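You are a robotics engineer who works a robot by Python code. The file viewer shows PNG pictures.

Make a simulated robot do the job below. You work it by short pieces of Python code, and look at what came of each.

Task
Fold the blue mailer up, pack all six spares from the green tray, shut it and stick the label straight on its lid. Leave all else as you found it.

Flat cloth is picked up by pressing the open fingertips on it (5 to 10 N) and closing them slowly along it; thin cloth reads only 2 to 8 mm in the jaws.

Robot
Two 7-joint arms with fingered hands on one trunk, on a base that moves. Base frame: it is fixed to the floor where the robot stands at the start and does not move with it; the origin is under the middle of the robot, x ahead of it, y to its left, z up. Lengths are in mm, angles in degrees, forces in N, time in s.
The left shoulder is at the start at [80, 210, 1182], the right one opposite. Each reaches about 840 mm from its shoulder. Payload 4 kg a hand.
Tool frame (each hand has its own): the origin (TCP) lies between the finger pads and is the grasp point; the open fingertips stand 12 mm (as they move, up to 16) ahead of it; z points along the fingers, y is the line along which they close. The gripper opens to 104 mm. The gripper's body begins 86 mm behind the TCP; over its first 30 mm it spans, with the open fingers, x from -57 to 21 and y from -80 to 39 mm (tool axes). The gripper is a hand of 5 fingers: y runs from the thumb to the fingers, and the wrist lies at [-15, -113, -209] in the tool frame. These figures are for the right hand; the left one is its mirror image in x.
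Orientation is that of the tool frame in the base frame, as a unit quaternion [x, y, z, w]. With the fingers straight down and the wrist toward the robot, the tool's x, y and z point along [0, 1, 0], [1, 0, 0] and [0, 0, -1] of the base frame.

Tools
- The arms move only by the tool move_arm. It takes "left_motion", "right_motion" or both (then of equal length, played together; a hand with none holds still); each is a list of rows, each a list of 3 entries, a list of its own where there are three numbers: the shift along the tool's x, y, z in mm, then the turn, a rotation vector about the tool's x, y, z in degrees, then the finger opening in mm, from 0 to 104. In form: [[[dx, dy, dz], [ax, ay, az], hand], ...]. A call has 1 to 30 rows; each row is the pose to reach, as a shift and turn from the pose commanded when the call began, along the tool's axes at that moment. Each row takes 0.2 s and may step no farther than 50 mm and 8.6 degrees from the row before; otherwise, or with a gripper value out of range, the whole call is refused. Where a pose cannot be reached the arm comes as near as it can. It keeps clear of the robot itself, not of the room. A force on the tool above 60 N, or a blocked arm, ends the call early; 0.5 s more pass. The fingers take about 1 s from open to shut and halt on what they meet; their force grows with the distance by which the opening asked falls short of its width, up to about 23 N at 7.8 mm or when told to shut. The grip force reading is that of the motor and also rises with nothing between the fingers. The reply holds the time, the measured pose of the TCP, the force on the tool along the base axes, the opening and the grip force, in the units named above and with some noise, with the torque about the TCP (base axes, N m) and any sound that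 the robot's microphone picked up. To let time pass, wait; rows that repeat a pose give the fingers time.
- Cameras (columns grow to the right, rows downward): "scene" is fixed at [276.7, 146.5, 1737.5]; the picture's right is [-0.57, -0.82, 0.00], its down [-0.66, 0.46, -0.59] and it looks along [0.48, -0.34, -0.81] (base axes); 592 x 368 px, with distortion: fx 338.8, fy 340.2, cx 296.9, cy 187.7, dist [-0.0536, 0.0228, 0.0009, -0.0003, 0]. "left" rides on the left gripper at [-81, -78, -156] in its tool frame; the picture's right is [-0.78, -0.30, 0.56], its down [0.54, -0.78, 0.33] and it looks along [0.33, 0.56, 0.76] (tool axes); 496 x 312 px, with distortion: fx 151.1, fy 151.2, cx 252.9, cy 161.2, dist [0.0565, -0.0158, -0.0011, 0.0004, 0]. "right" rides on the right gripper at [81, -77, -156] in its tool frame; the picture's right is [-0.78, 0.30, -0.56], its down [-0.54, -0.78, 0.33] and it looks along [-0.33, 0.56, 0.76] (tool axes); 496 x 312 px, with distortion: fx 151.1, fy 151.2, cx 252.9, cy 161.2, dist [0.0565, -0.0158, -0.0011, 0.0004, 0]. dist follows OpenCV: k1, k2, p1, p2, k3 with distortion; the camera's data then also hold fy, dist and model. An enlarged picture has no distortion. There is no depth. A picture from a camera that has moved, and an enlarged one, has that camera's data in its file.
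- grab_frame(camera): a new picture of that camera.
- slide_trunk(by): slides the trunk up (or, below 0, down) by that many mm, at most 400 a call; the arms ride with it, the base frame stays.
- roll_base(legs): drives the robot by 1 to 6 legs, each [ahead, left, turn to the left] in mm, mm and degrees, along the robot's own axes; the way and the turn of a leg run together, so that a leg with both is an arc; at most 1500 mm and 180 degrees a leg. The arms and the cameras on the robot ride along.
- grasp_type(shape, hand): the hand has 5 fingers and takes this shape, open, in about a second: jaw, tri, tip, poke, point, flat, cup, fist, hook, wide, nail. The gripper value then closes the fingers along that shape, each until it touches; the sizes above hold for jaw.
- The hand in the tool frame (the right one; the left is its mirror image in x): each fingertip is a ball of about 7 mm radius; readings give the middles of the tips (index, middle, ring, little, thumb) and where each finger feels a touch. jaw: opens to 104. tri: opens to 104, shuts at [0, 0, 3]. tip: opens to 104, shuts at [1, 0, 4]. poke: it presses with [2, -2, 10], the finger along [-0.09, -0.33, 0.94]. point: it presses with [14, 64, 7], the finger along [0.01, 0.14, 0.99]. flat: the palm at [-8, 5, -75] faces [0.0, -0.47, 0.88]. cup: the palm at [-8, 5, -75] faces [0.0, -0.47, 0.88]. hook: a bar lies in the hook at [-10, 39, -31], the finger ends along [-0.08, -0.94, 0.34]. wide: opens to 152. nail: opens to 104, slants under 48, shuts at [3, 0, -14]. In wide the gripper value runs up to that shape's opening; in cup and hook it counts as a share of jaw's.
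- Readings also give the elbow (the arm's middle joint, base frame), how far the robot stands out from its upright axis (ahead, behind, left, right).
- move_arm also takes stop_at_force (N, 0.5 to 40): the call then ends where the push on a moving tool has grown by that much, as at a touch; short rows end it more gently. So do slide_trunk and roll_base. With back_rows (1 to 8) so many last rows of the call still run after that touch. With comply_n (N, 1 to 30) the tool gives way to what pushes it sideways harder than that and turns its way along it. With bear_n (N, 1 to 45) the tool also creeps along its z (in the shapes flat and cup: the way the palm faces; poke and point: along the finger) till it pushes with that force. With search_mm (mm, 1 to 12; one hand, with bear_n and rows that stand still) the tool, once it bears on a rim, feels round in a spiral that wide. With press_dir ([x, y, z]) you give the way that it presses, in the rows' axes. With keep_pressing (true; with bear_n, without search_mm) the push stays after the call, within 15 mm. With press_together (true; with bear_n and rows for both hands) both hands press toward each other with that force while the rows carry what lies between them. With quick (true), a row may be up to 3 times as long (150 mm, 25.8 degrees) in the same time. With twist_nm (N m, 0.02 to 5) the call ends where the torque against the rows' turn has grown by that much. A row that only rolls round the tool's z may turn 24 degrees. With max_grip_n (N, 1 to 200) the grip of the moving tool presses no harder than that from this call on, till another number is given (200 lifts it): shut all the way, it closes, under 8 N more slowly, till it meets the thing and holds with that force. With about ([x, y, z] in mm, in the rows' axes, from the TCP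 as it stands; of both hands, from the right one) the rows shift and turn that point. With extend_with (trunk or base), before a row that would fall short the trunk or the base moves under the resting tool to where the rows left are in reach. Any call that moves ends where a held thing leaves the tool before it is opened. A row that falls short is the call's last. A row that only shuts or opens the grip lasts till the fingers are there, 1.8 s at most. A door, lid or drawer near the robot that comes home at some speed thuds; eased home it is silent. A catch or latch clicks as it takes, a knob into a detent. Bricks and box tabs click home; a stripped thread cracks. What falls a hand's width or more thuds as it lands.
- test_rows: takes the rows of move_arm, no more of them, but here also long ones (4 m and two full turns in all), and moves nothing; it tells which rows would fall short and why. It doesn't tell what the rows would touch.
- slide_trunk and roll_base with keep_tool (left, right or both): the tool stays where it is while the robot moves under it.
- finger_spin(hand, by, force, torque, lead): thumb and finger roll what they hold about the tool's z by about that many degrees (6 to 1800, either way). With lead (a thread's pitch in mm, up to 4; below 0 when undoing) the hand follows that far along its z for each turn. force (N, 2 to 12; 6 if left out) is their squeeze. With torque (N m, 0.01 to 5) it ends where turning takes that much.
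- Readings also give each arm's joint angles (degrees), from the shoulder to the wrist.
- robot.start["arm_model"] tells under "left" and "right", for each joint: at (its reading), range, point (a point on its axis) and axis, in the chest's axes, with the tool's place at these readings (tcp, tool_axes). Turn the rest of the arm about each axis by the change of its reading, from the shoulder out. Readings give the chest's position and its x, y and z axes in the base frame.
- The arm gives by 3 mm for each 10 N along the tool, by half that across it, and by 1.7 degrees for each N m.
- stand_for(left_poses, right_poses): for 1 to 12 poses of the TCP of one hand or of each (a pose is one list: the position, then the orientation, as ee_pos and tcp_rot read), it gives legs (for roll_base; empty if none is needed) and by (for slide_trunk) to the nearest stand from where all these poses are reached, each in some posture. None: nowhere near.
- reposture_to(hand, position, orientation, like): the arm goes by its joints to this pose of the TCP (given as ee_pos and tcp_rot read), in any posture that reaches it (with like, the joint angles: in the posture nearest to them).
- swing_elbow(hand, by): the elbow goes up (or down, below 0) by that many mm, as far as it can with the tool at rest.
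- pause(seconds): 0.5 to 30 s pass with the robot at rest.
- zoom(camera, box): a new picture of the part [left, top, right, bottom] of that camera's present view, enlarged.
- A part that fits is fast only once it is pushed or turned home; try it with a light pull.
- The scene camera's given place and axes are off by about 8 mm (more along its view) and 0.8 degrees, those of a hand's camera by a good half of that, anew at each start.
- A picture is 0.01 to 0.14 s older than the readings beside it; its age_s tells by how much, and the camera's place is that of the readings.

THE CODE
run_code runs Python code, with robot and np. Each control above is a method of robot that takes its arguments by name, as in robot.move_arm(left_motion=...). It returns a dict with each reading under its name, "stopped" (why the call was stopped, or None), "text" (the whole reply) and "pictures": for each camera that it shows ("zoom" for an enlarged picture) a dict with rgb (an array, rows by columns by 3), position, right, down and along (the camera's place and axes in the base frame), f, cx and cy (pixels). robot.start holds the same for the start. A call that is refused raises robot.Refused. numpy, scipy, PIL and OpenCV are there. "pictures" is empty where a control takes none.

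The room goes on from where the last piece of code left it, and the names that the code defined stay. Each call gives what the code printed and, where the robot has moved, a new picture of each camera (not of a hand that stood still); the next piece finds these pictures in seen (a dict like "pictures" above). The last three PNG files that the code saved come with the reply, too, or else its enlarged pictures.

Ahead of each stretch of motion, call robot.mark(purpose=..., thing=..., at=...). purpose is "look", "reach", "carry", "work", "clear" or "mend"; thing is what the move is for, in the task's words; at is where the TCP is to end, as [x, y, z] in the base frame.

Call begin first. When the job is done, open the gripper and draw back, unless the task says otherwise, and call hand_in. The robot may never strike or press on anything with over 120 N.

Request:
begin()

```text
The code runs in /workdir/runs/start0.
time_s: 0.0
left_ee_pos: [443.8, 157.3, 969.4]
left_tcp_rot: [0.707, 0.707, -0.001, -0.001]
left_force: [-0.4, -0.4, 0.2]
left_moment: [-0.01, 0.0, 0.02]
left_finger_gap: 103.7
left_grip_force: 0.0
left_shape: jaw
left_fingertips: [[-5.2, 57.6, 3.2], [11.4, 58.9, 4.3], [28.2, 60.4, 0.0], [42.7, 57.4, -19.0], [0.1, -58.6, 2.3]]
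left_joint angles: [-4.7, 28.0, -4.3, 123.1, -3.8, -114.3, 6.4]
left_elbow: [200.6, 203.1, 904.0]
right_ee_pos: [428.6, -278.6, 1016.8]
right_tcp_rot: [0.707, 0.707, 0.001, -0.001]
right_force: [-0.5, -0.2, -0.1]
right_moment: [-0.01, 0.01, -0.02]
right_finger_gap: 103.6
right_grip_force: 0.0
right_shape: jaw
right_fingertips: [[5.9, 58.3, 3.4], [-11.4, 58.9, 3.8], [-28.4, 59.3, -0.3], [-43.1, 56.6, -19.5], [0.0, -59.2, 1.9]]
right_joint angles: [51.5, 46.2, -36.3, 122.8, 38.9, -115.2, 16.0]
right_elbow: [200.9, -379.5, 961.4]
trunk travel left (down, up): [-557.0, 283.0]
robot x, y, heading: [-0.2, 0.1, -0.2]
stands out: [520.0, 270.0, 279.0, 449.0]
chest position: [2.9, -0.4, 1180.1]
chest axes: [[1.0, 0.0, -0.0022], [0.0, 1.0, 0.0006], [0.0022, -0.0006, 1.0]]
at 0 s; pictures: scene, right, left
```

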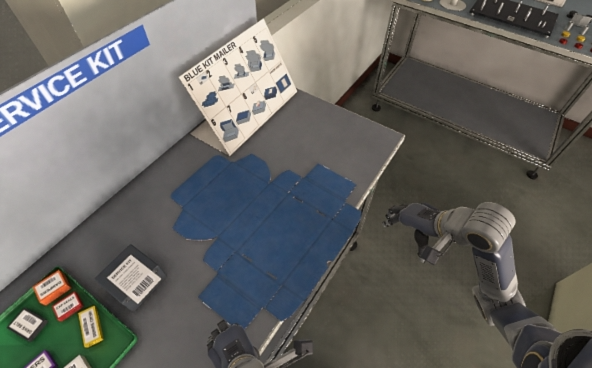

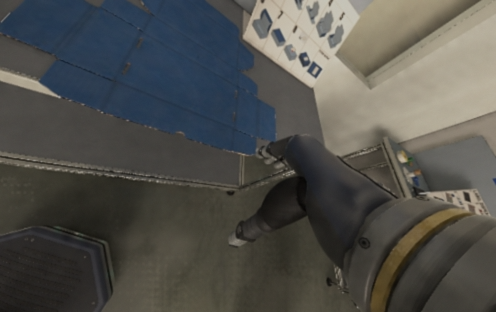

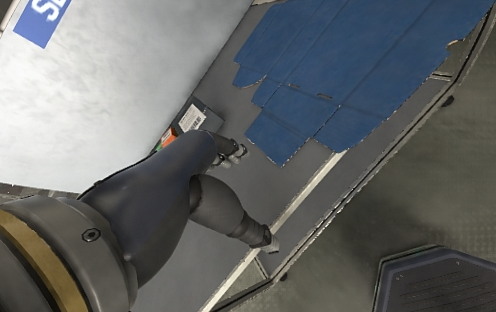

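```python
import numpy as np, cv2
from PIL import Image
print(robot.start.keys())
print({k:(v if k!='rgb' else v.shape) for k,v in robot.start['pictures']['scene'].items()})
print(robot.start['arm_model'])
z=robot.zoom(camera='scene',box=[170,10,310,160]); print(z['text']); 
Image.fromarray(z['pictures']['zoom']['rgb']).save('a.png')
z=robot.zoom(camera='scene',box=[160,140,380,340]); 
Image.fromarray(z['pictures']['zoom']['rgb']).save('b.png')
z=robot.zoom(camera='scene',box=[0,230,190,368]); 
Image.fromarray(z['pictures']['zoom']['rgb']).save('c.png')
print({k:(v if k!='rgb' else v.shape) for k,v in z['pictures']['zoom'].items()})
```

```text
dict_keys(['stopped', 'text', 'time_s', 'left_ee_pos', 'left_tcp_rot', 'left_force', 'left_moment', 'left_finger_gap', 'left_grip_force', 'left_shape', 'left_fingertips', 'left_joint angles', 'left_elbow', 'right_ee_pos', 'right_tcp_rot', 'right_force', 'right_moment', 'right_finger_gap', 'right_grip_force', 'right_shape', 'right_fingertips', 'right_joint angles', 'right_elbow', 'trunk travel left (down, up)', 'robot x, y, heading', 'stands out', 'chest position', 'chest axes', 'pictures', 'arm_model'])
{'position': array([ 276.7,  146.5, 1737.5]), 'right': array([-0.5711, -0.8209,  0.    ]), 'down': array([-0.6646,  0.4624, -0.5869]), 'along': array([ 0.4818, -0.3352, -0.8096]), 'f': 338.8, 'cx': 296.9, 'cy': 187.7, 'fy': 340.2, 'dist': array([-0.0536,  0.0228,  0.0009, -0.0003,  0.    ]), 'model': 'radial', 'age_s': 0.117, 'rgb': (368, 592, 3)}
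{'left': {'at': [-4.67, 27.98, -4.32, 123.09, -3.82, -114.29, 6.43], 'range': [[-107.0, 107.0], [-66.0, 124.0], [-147.0, 147.0], [2.0, 147.0], [-164.0, 164.0], [-115.0, 115.0], [-172.0, 172.0]], 'point': [[77.3, 210.8, 70.1], [77.4, 210.7, 0.1], [119.7, 207.2, -79.2], [200.9, 202.0, -273.9], [228.9, 194.5, -180.2], [325.4, 173.8, -1.7], [367.7, 173.8, -57.4]], 'axis': [[-0.0022, 0.0006, 1.0], [-0.0814, -0.9967, 0.0004], [-0.4696, 0.0387, 0.882], [-0.1473, -0.9885, -0.035], [-0.4729, 0.1015, -0.8752], [-0.0892, -0.9938, -0.0671], [-0.6045, 0.0005, 0.7966]], 'slides': [False, False, False, False, False, False, False], 'tcp': [439.6, 158.7, -210.5], 'tool_axes': [[0.0, 1.0, -0.0006], [1.0, 0.0, 0.0033], [0.0033, -0.0006, -1.0]]}, 'right': {'at': [51.5, 46.22, -36.29, 122.8, 38.86, -115.16, 15.98], 'range': [[-107.0, 107.0], [-66.0, 124.0], [-147.0, 147.0], [2.0, 147.0], [-164.0, 164.0], [-115.0, 115.0], [-172.0, 172.0]], 'point': [[77.3, -209.2, 70.4], [77.4, -209.3, 0.4], [118.0, -260.2, -61.8], [196.5, -377.6, -218.5], [222.0, -343.4, -130.2], [310.9, -292.5, 46.2], [353.3, -292.5, -9.5]], 'axis': [[0.0022, -0.0006, -1.0], [-0.7826, -0.6225, -0.0013], [0.4509, -0.5654, -0.6906], [-0.3768, -0.822, 0.427], [0.4359, 0.2494, 0.8647], [0.2193, -0.9613, 0.1667], [0.6047, -0.0001, -0.7964]], 'slides': [False, False, False, False, False, False, False], 'tcp': [425.2, -277.5, -162.6], 'tool_axes': [[0.0, 1.0, -0.0002], [1.0, 0.0, 0.0037], [0.0037, -0.0002, -1.0]]}}
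2.44 times; it has an f, cx and cy of its own
{'position': array([ 276.7,  146.5, 1737.5]), 'right': array([-0.5711, -0.8209,  0.    ]), 'down': array([-0.6646,  0.4624, -0.5869]), 'along': array([ 0.4818, -0.3352, -0.8096]), 'f': 887.9, 'cx': 808.3, 'cy': -111.0, 'age_s': 0.117, 'rgb': (373, 592, 3)}
at 0 s; pictures: a.png, b.png, c.png
```

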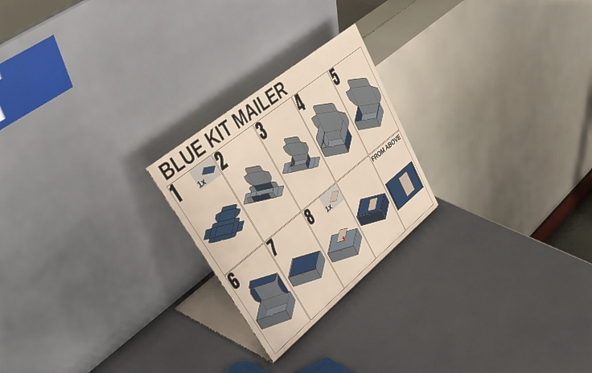

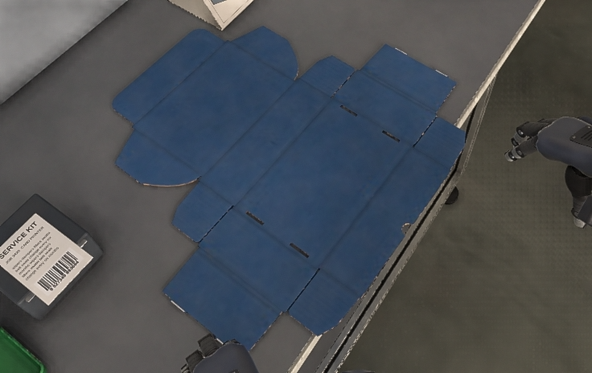

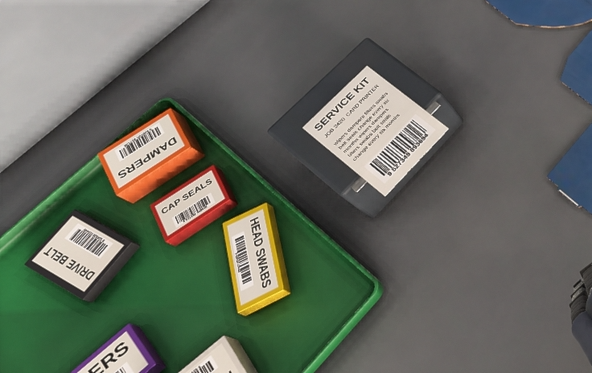

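```python
def zm(cam,box,name,up=1):
    z=robot.zoom(camera=cam,box=box); p=z['pictures']['zoom']
    im=Image.fromarray(p['rgb'])
    if up!=1: im=im.resize((int(im.width*up),int(im.height*up)),Image.LANCZOS)
    im.save(name); return p
zm('scene',[180,45,250,115],'a.png',2)
zm('scene',[225,25,295,95],'b.png',2)
zm('scene',[205,75,295,150],'c.png',2)
```

```text
at 0 s; pictures: a.png, b.png, c.png
```

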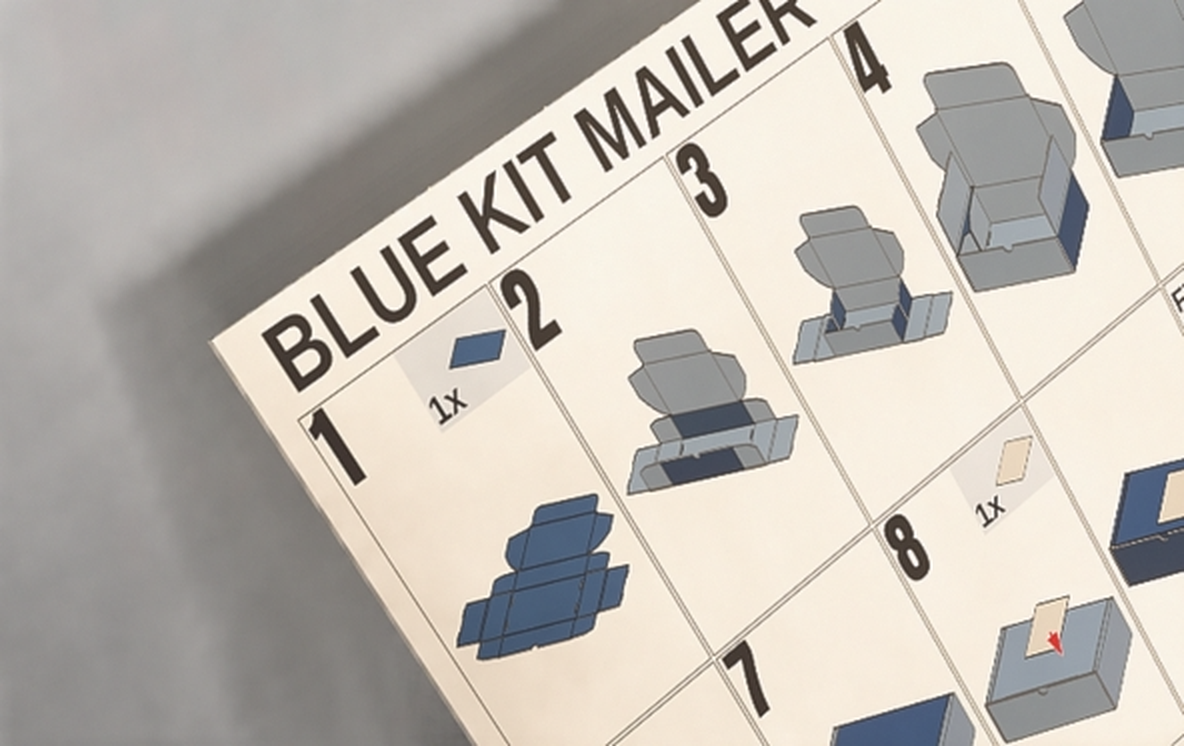

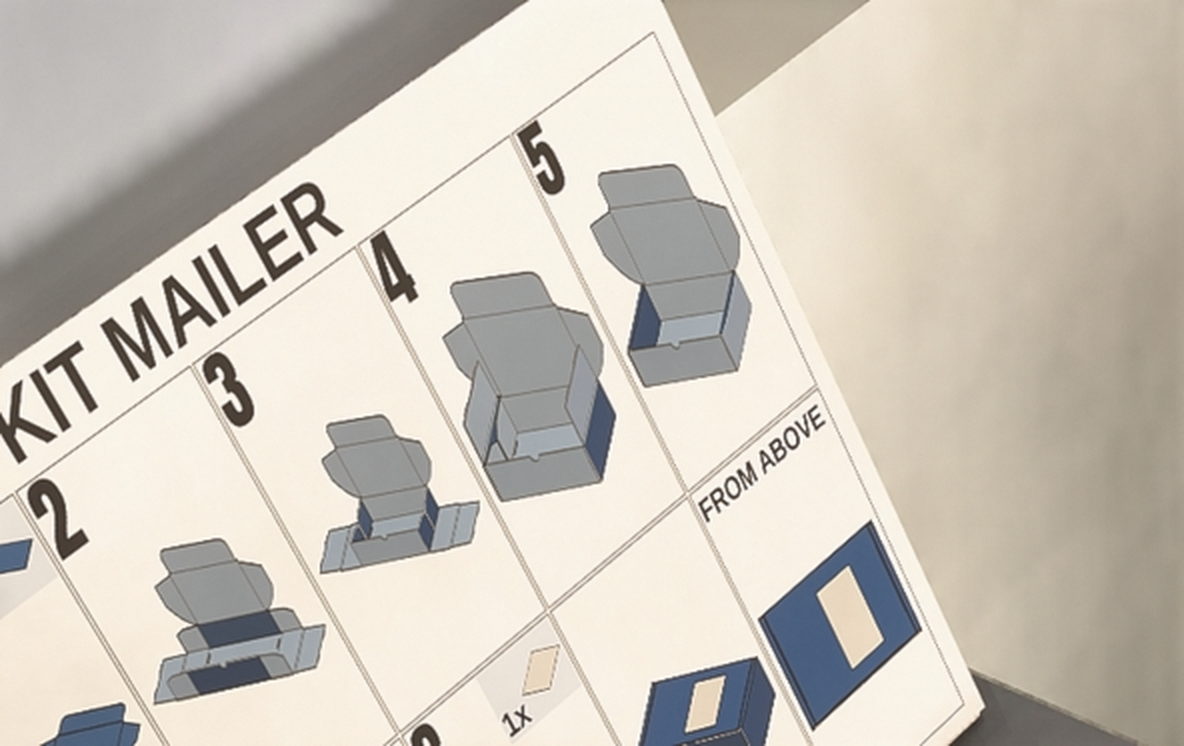

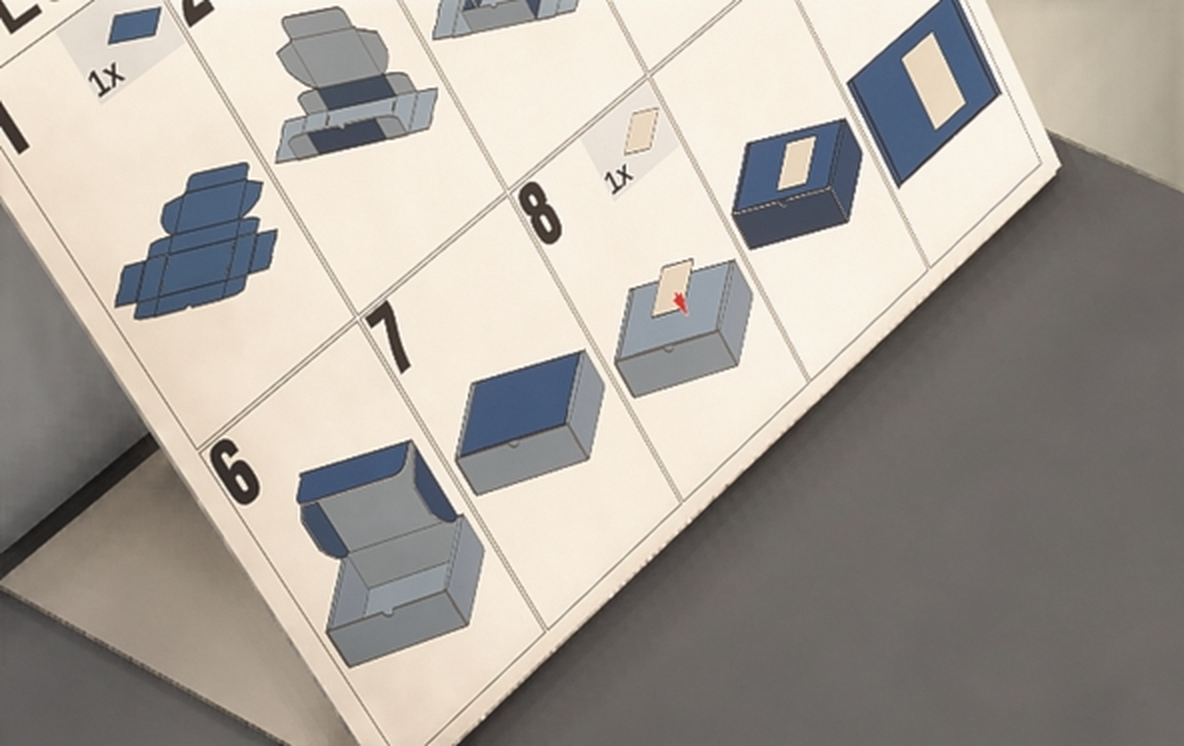

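```python
from scipy.spatial.transform import Rotation as Rot
def ray(p,uv):
    uv=np.array(uv,float).reshape(-1,2)
    fy=p.get('fy',p['f'])
    if p.get('dist') is not None:
        K=np.array([[p['f'],0,p['cx']],[0,fy,p['cy']],[0,0,1]])
        n=cv2.undistortPoints(uv.reshape(-1,1,2),K,np.array(p['dist'],float)).reshape(-1,2)
    else:
        n=np.c_[(uv[:,0]-p['cx'])/p['f'],(uv[:,1]-p['cy'])/fy]
    d=n[:,:1]*p['right']+n[:,1:]*p['down']+p['along']
    return d/np.linalg.norm(d,axis=1,keepdims=True)
def onz(p,uv,z):
    d=ray(p,uv); t=(z-p['position'][2])/d[:,2]
    return (p['position']+d*t[:,None]).squeeze()
def proj(p,P):
    P=np.array(P,float).reshape(-1,3)-p['position']
    c=np.c_[P@p['right'],P@p['down'],P@p['along']]
    x=c[:,0]/c[:,2]; y=c[:,1]/c[:,2]
    if p.get('dist') is not None:
        k1,k2,p1,p2,k3=p['dist']; r2=x*x+y*y; s=1+k1*r2+k2*r2**2+k3*r2**3
        x,y=x*s+2*p1*x*y+p2*(r2+2*x*x), y*s+p1*(r2+2*y*y)+2*p2*x*y
    o=np.c_[p['f']*x+p['cx'],p.get('fy',p['f'])*y+p['cy']]
    o[c[:,2]<=0]=-1e5
    return o
def tri(lst):
    A=np.zeros((3,3));b=np.zeros(3)
    for p,uv in lst:
        d=ray(p,uv)[0];M=np.eye(3)-np.outer(d,d);A+=M;b+=M@p['position']
    X=np.linalg.solve(A,b)
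    res=[np.linalg.norm(np.cross(X-p['position'],ray(p,uv)[0])) for p,uv in lst]
    return X.round(1),np.round(res,1)
def ortho(p,z,xr,yr,s=2.0,grid=50,name=None):
    # top view: up = +x, left = +y
    xs=np.arange(xr[1],xr[0],-1/s); ys=np.arange(yr[1],yr[0],-1/s)
    X,Y=np.meshgrid(xs,ys,indexing='ij')
    uv=proj(p,np.c_[X.ravel(),Y.ravel(),np.full(X.size,z)]).reshape(*X.shape,2).astype(np.float32)
    im=cv2.remap(p['rgb'],uv[...,0],uv[...,1],cv2.INTER_CUBIC)
    if grid:
        for x in range(int(np.ceil(xr[0]/grid))*grid,int(xr[1]),grid):
            r=int((xr[1]-x)*s); cv2.line(im,(0,r),(12,r),(255,255,0),1); cv2.putText(im,str(x),(14,r+4),0,0.4,(255,255,0),1)
            for y in range(int(np.ceil(yr[0]/grid))*grid,int(yr[1]),grid):
                c=int((yr[1]-y)*s); cv2.drawMarker(im,(c,r),(255,255,0),cv2.MARKER_CROSS,5,1)
        for y in range(int(np.ceil(yr[0]/grid))*grid,int(yr[1]),grid):
            c=int((yr[1]-y)*s); cv2.line(im,(c,0),(c,12),(255,255,0),1); cv2.putText(im,str(y),(c-12,24),0,0.4,(255,255,0),1)
    if name: Image.fromarray(im).save(name)
    return im
P0=robot.start['pictures']
pS=zm('scene',[190,150,380,335],'a.png',2)
pR=zm('right',[0,0,300,188],'b.png',2)
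pL=zm('left',[200,0,496,186],'c.png',2)
print(pS['rgb'].shape,pR['rgb'].shape,pL['rgb'].shape)
```

```text
(373, 592, 3) (312, 496, 3) (312, 496, 3)
at 0 s; pictures: a.png, b.png, c.png
```

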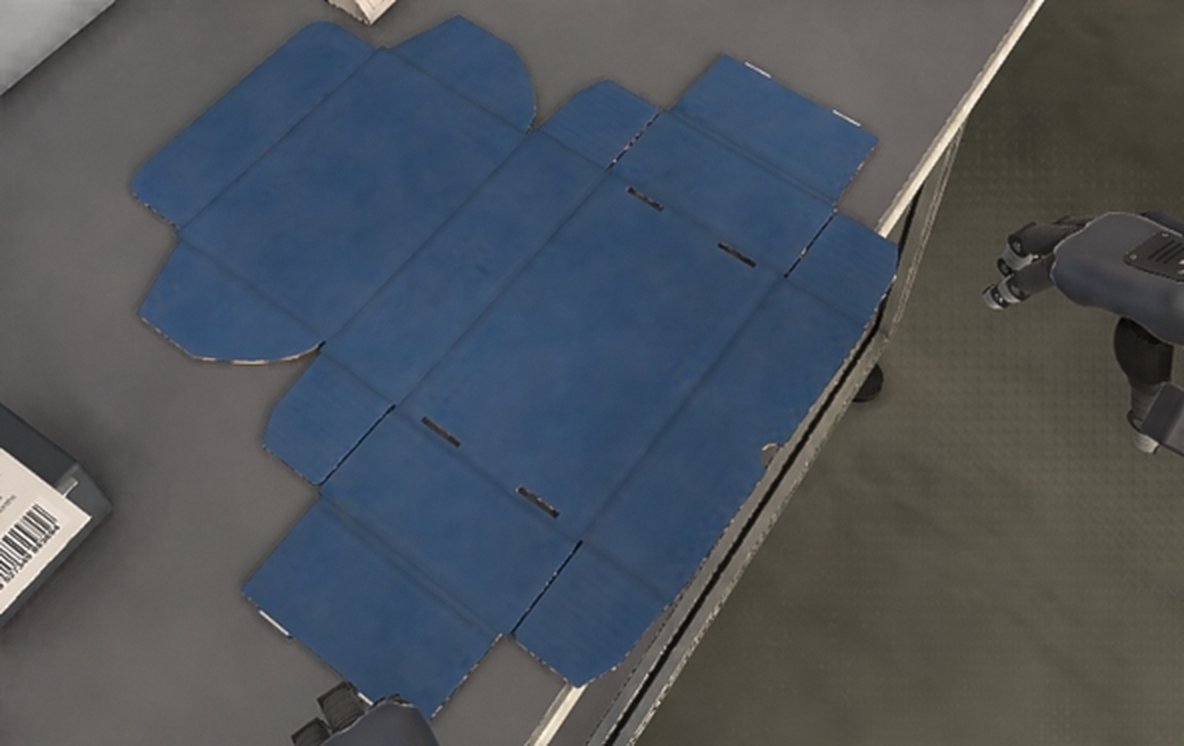

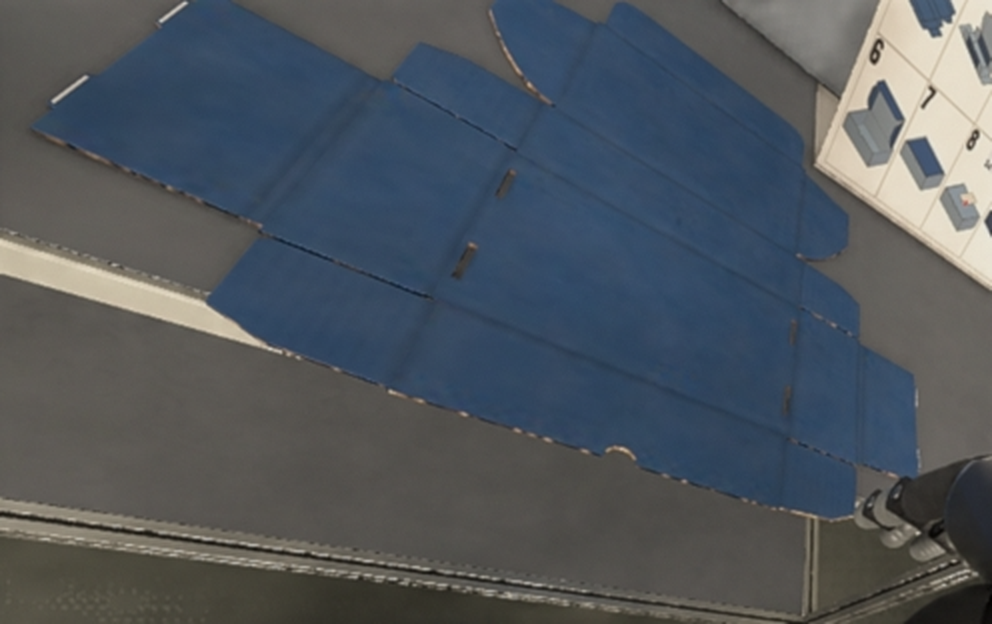

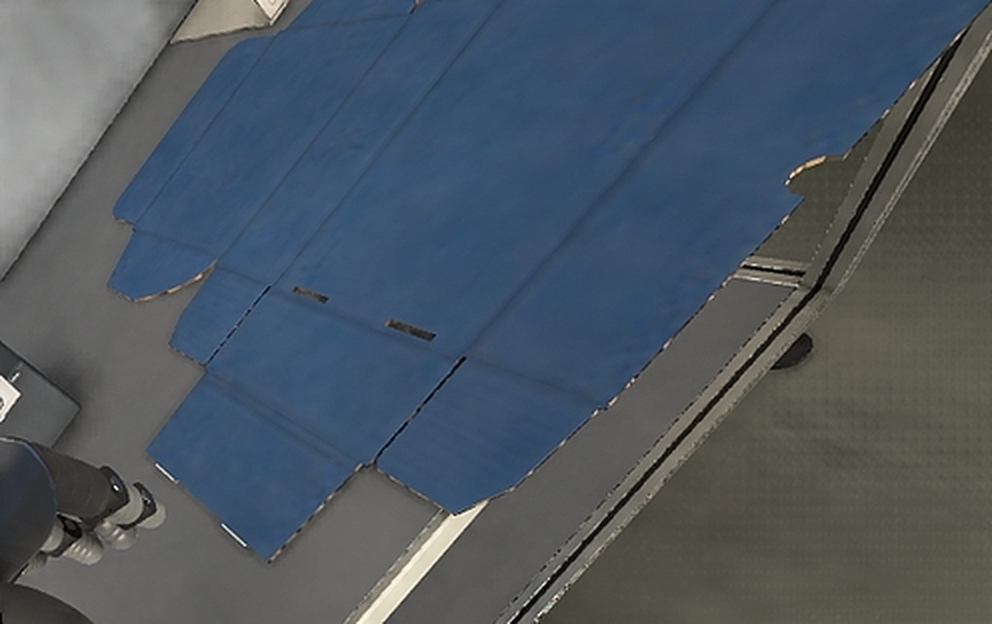

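```python
h=lambda uv:(np.array(uv)+0.5)/2-0.5
pts={'FLcorner':[(581,541),(432,297),(465,357)],
'BLcorner':[(394,406),(516,149),(270,286)],
'FRcorner':[(786,276),(790,438),None],
'BRcorner':[(611,168),(803,308),None],
'Linner_front':[None,(33,127),(270,561)],
'Linner_back':[(243,594),None,(147,453)],
'slot2':[(537,502),(465,260),(411,330)],
'slot1':[(441,432),(506,183),(310,295)],
'lidL':[(322,344),(553,104),(217,261)]}
for k,v in pts.items():
    l=[(p,h(uv)) for p,uv in zip([pS,pR,pL],v) if uv is not None]
    print(k,tri(l), [tri([l[i],l[j]]) for i in range(len(l)) for j in range(i)] if len(l)==3 else '')
```

```text
FLcorner (array([561.9,  -9.1, 844.2]), array([5.2, 1.6, 5.1])) [(array([565.8,  -5.6, 838.6]), array([1.8, 1.8])), (array([566.2, -11.2, 837.1]), array([4.9, 4.9])), (array([556.2, -11.9, 849.7]), array([0.4, 0.4]))]
BLcorner (array([723.8,  46.8, 842.7]), array([3.5, 1.9, 4.2])) [(array([726.7,  50. , 838.9]), array([0.7, 0.7])), (array([726.7,  46. , 840.4]), array([3.7, 3.7])), (array([715.7,  43.3, 848.6]), array([0.6, 0.6]))]
FRcorner (array([ 653.9, -252.9,  834.8]), array([1.5, 1.5])) 
BRcorner (array([ 812.3, -197.2,  839.5]), array([1.2, 1.2])) 
Linner_front (array([516.2, 143. , 841.3]), array([0.5, 0.5])) 
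Linner_back (array([665.8, 196.8, 837.7]), array([0.3, 0.3])) 
slot2 (array([6.033e+02, 1.000e-01, 8.422e+02]), array([5. , 1.7, 5.2])) [(array([607.2,   3.7, 836.7]), array([1.3, 1.3])), (array([607.5,  -1.7, 836.4]), array([4.8, 4.8])), (array([596.7,  -3. , 848.3]), array([0.2, 0.2]))]
slot1 (array([686.8,  29.3, 842.4]), array([3.6, 1.9, 4.1])) [(array([689.7,  32.3, 838.6]), array([1., 1.])), (array([690.4,  28.2, 838.8]), array([3.6, 3.6])), (array([679.5,  26.3, 848. ]), array([0.3, 0.3]))]
lidL (array([799.5,  66.8, 841.7]), array([2.8, 1.4, 3.4])) [(array([801.9,  69.3, 838.7]), array([0.2, 0.2])), (array([801.1,  66.4, 840.8]), array([3., 3.])), (array([792. ,  63.5, 846.5]), array([0.5, 0.5]))]
at 0 s; pictures: none, as the robot has not moved
```

```python
ortho(pS,841,(440,1080),(-450,260),1.6,name='a.png')
ortho(P0['scene'],840,(350,1150),(-500,750),1.0,grid=100,name='b.png')
pT=zm('scene',[0,235,185,368],'c.png',2)
```

```text
at 0 s; pictures: a.png, b.png, c.png
```

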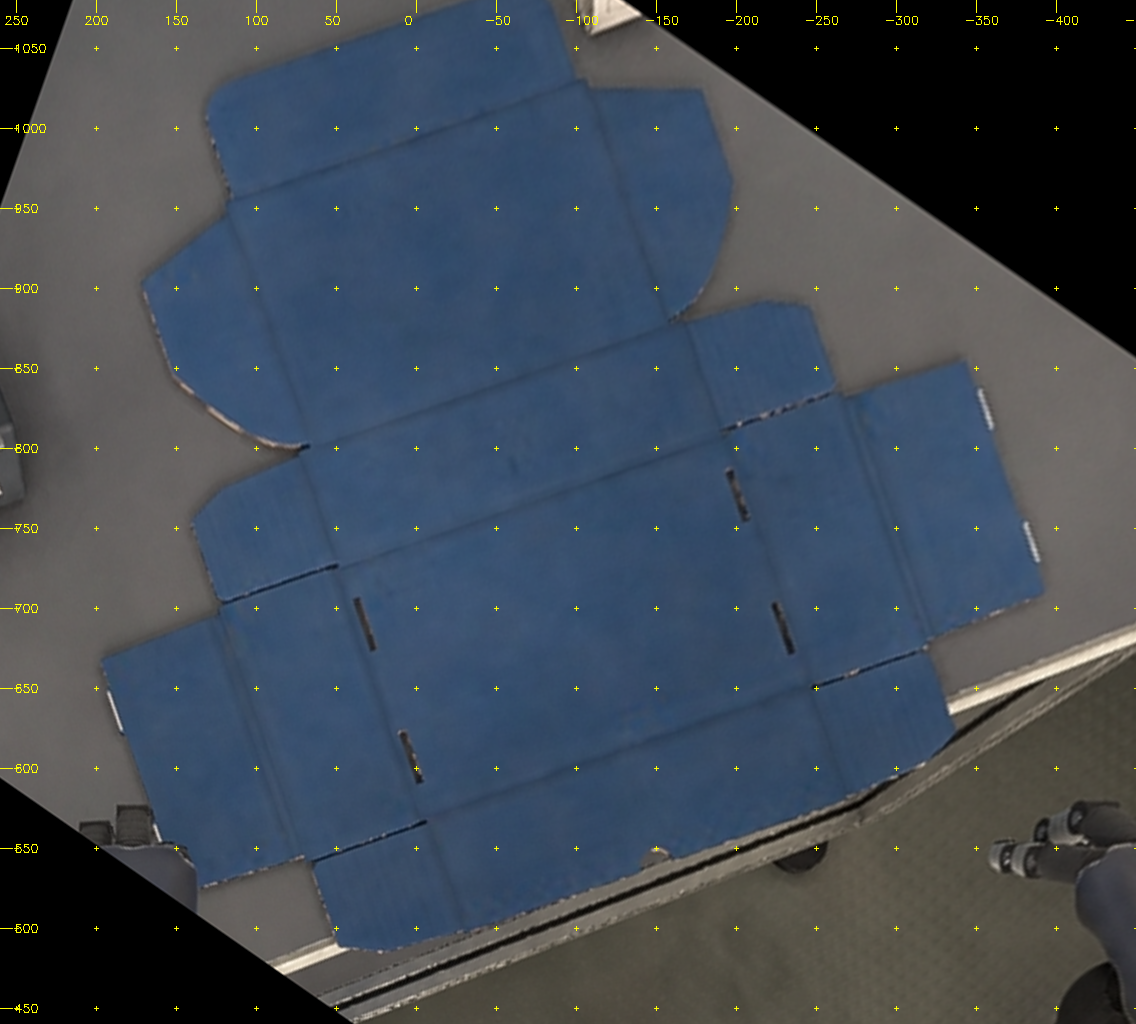

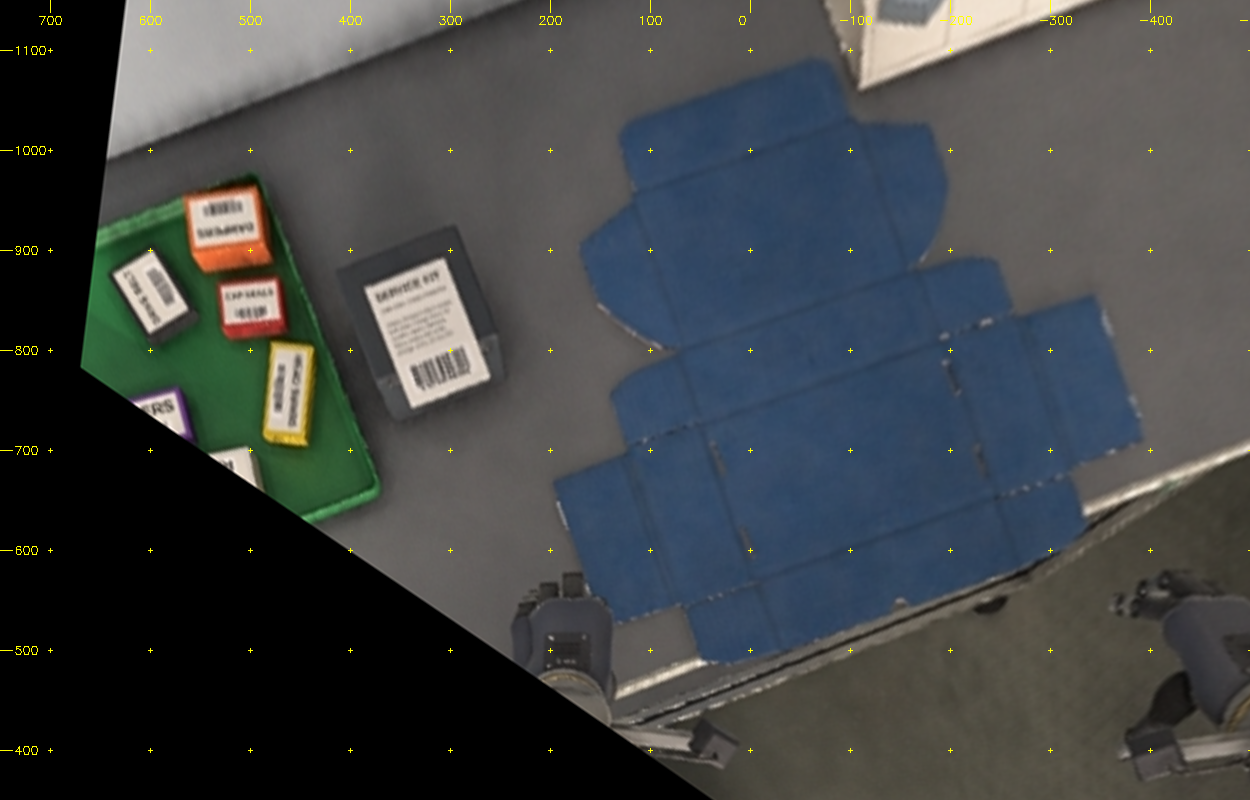

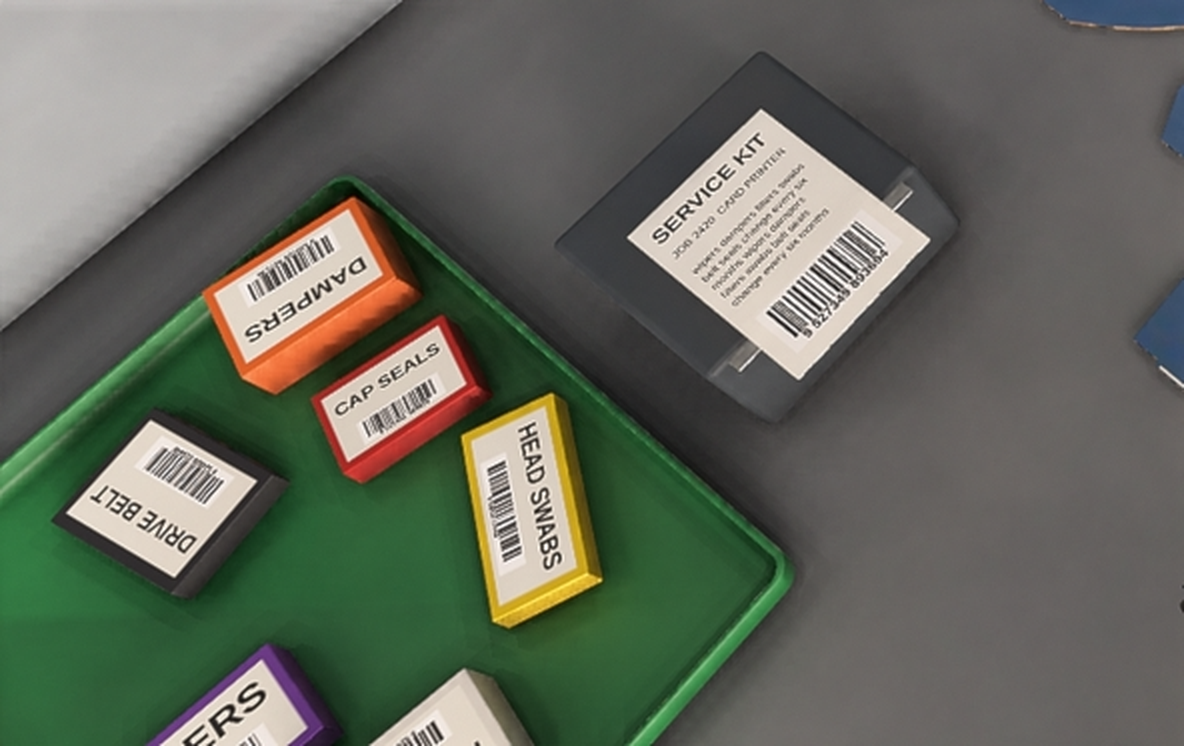

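```python
class Fr:
    def __init__(s,o,ang):
        s.o=np.array(o,float); s.ang=ang; s.R=Rot.from_euler('z',ang,degrees=True).as_matrix()
    def w(s,p): return np.array(p,float)@s.R.T+s.o
    def l(s,P): return (np.array(P,float)-s.o)@s.R
def orthoF(ps,F,z,ur,vr,s=2.0,grid=50,name=None,tick=10):
    if isinstance(ps,dict): ps=[ps]
    us=ur[1]-(np.arange(int((ur[1]-ur[0])*s)))/s; vs=vr[1]-(np.arange(int((vr[1]-vr[0])*s)))/s
    U,V=np.meshgrid(us,vs,indexing='ij')
    W=F.w(np.c_[U.ravel(),V.ravel(),np.full(U.size,z)])
    im=np.zeros((*U.shape,3),np.uint8)
    for p in ps:
        uv=proj(p,W).reshape(*U.shape,2).astype(np.float32)
        i2=cv2.remap(p['rgb'],uv[...,0],uv[...,1],cv2.INTER_CUBIC)
        H,Wd=p['rgb'].shape[:2]
        m=(uv[...,0]>1)&(uv[...,0]<Wd-2)&(uv[...,1]>1)&(uv[...,1]<H-2)
        im[m]=i2[m]
    if grid:
        for x in range(int(np.ceil(ur[0]/grid))*grid,int(ur[1]),grid):
            r=int(round((ur[1]-x)*s)); cv2.line(im,(0,r),(12,r),(255,255,0),1); cv2.putText(im,str(x),(14,r+4),0,0.4,(255,255,0),1)
            for y in range(int(np.ceil(vr[0]/grid))*grid,int(vr[1]),grid):
                c=int(round((vr[1]-y)*s)); cv2.drawMarker(im,(c,r),(255,255,0),cv2.MARKER_CROSS,5,1)
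        for y in range(int(np.ceil(vr[0]/grid))*grid,int(vr[1]),grid):
            c=int(round((vr[1]-y)*s)); cv2.line(im,(c,0),(c,12),(255,255,0),1); cv2.putText(im,str(y),(c-12,24),0,0.4,(255,255,0),1)
    if name: Image.fromarray(im).save(name)
    return im
def tiles(cam,box,nx,ny):
    out=[]
    w=(box[2]-box[0])/nx; hh=(box[3]-box[1])/ny
    for i in range(nx):
        for j in range(ny):
            b=[box[0]+i*w-3,box[1]+j*hh-3,box[0]+(i+1)*w+3,box[1]+(j+1)*hh+3]
            W,H=(592,368) if cam=='scene' else (496,312)
            b=[int(max(0,b[0])),int(max(0,b[1])),int(min(W,b[2])),int(min(H,b[3]))]
            out.append(robot.zoom(camera=cam,box=b)['pictures']['zoom'])
    return out
T0=tiles('scene',[165,145,370,335],2,3)
F0=Fr([689.3,-100,0],19.3)
im=orthoF([pS]+T0,F0,841,(-190,420),(-310,310),2.0,name='a.png')
im2=np.clip((im.astype(float)-[20,45,80])*4,0,255).astype(np.uint8); Image.fromarray(im2).save('b.png')
```

```text
at 0 s; pictures: a.png, b.png
```

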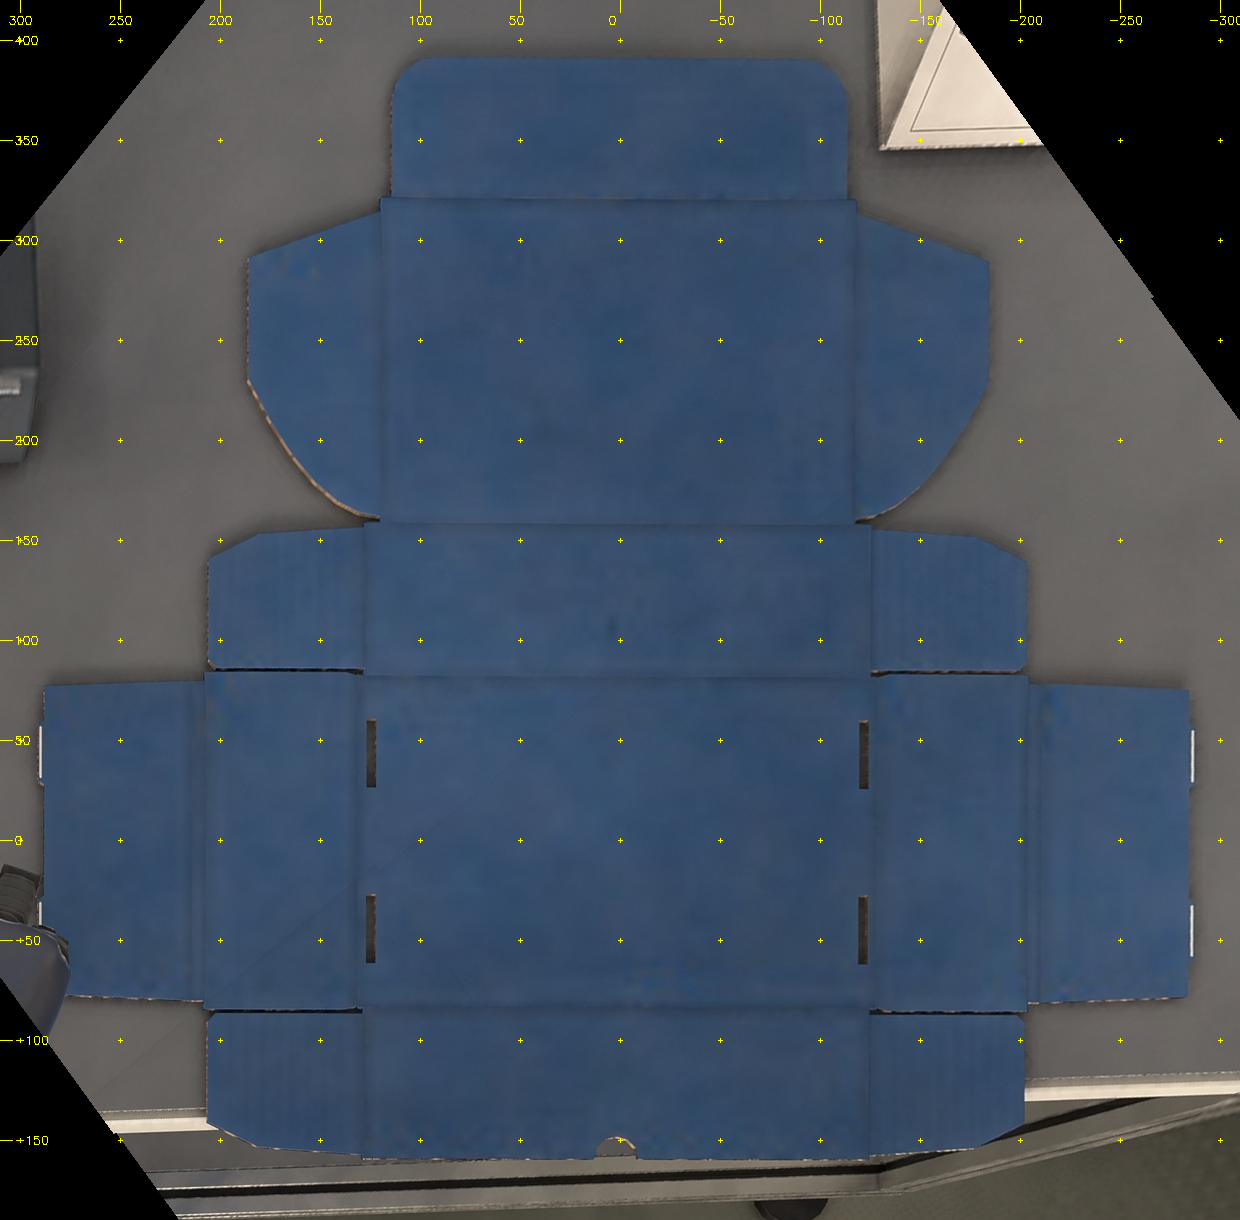

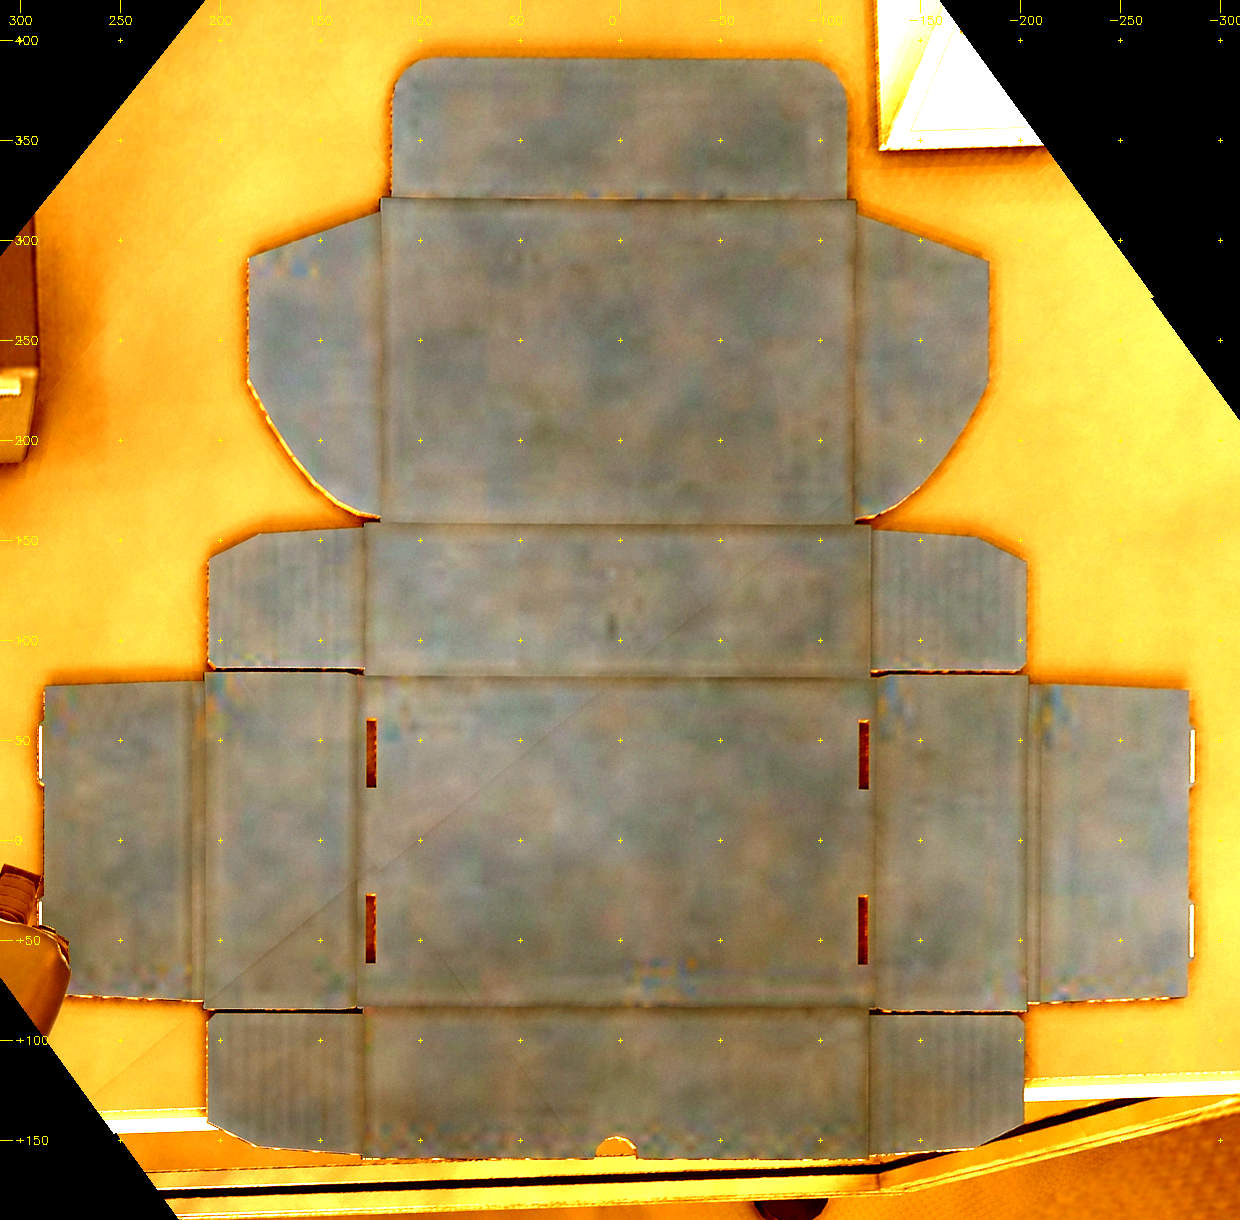

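```python
a=zm('scene',[375,185,475,275],'a.png',2)
b=zm('right',[200,110,340,260],'b.png',2)
c=zm('left',[170,110,310,270],'c.png',2)
# base outline
for cam,uvs in (('right',[(45,226),(107,240),(112,312)]),('left',[(437,244),(381,262),(374,312),(496,272)])):
    for z in (200,250,300):
        print(cam,z,onz(P0[cam],uvs,z).round(0).tolist())
```

```text
right 200 [[258.0, 82.0, 200.0], [276.0, -117.0, 200.0], [72.0, -291.0, 200.0]]
right 250 [[263.0, 67.0, 250.0], [280.0, -121.0, 250.0], [86.0, -286.0, 250.0]]
right 300 [[267.0, 53.0, 300.0], [283.0, -125.0, 300.0], [100.0, -281.0, 300.0]]
left 200 [[252.0, -91.0, 200.0], [247.0, 105.0, 200.0], [113.0, 230.0, 200.0], [137.0, -169.0, 200.0]]
left 250 [[258.0, -82.0, 250.0], [253.0, 104.0, 250.0], [127.0, 221.0, 250.0], [149.0, -156.0, 250.0]]
left 300 [[264.0, -73.0, 300.0], [260.0, 102.0, 300.0], [140.0, 213.0, 300.0], [162.0, -143.0, 300.0]]
at 0 s; pictures: a.png, b.png, c.png
```

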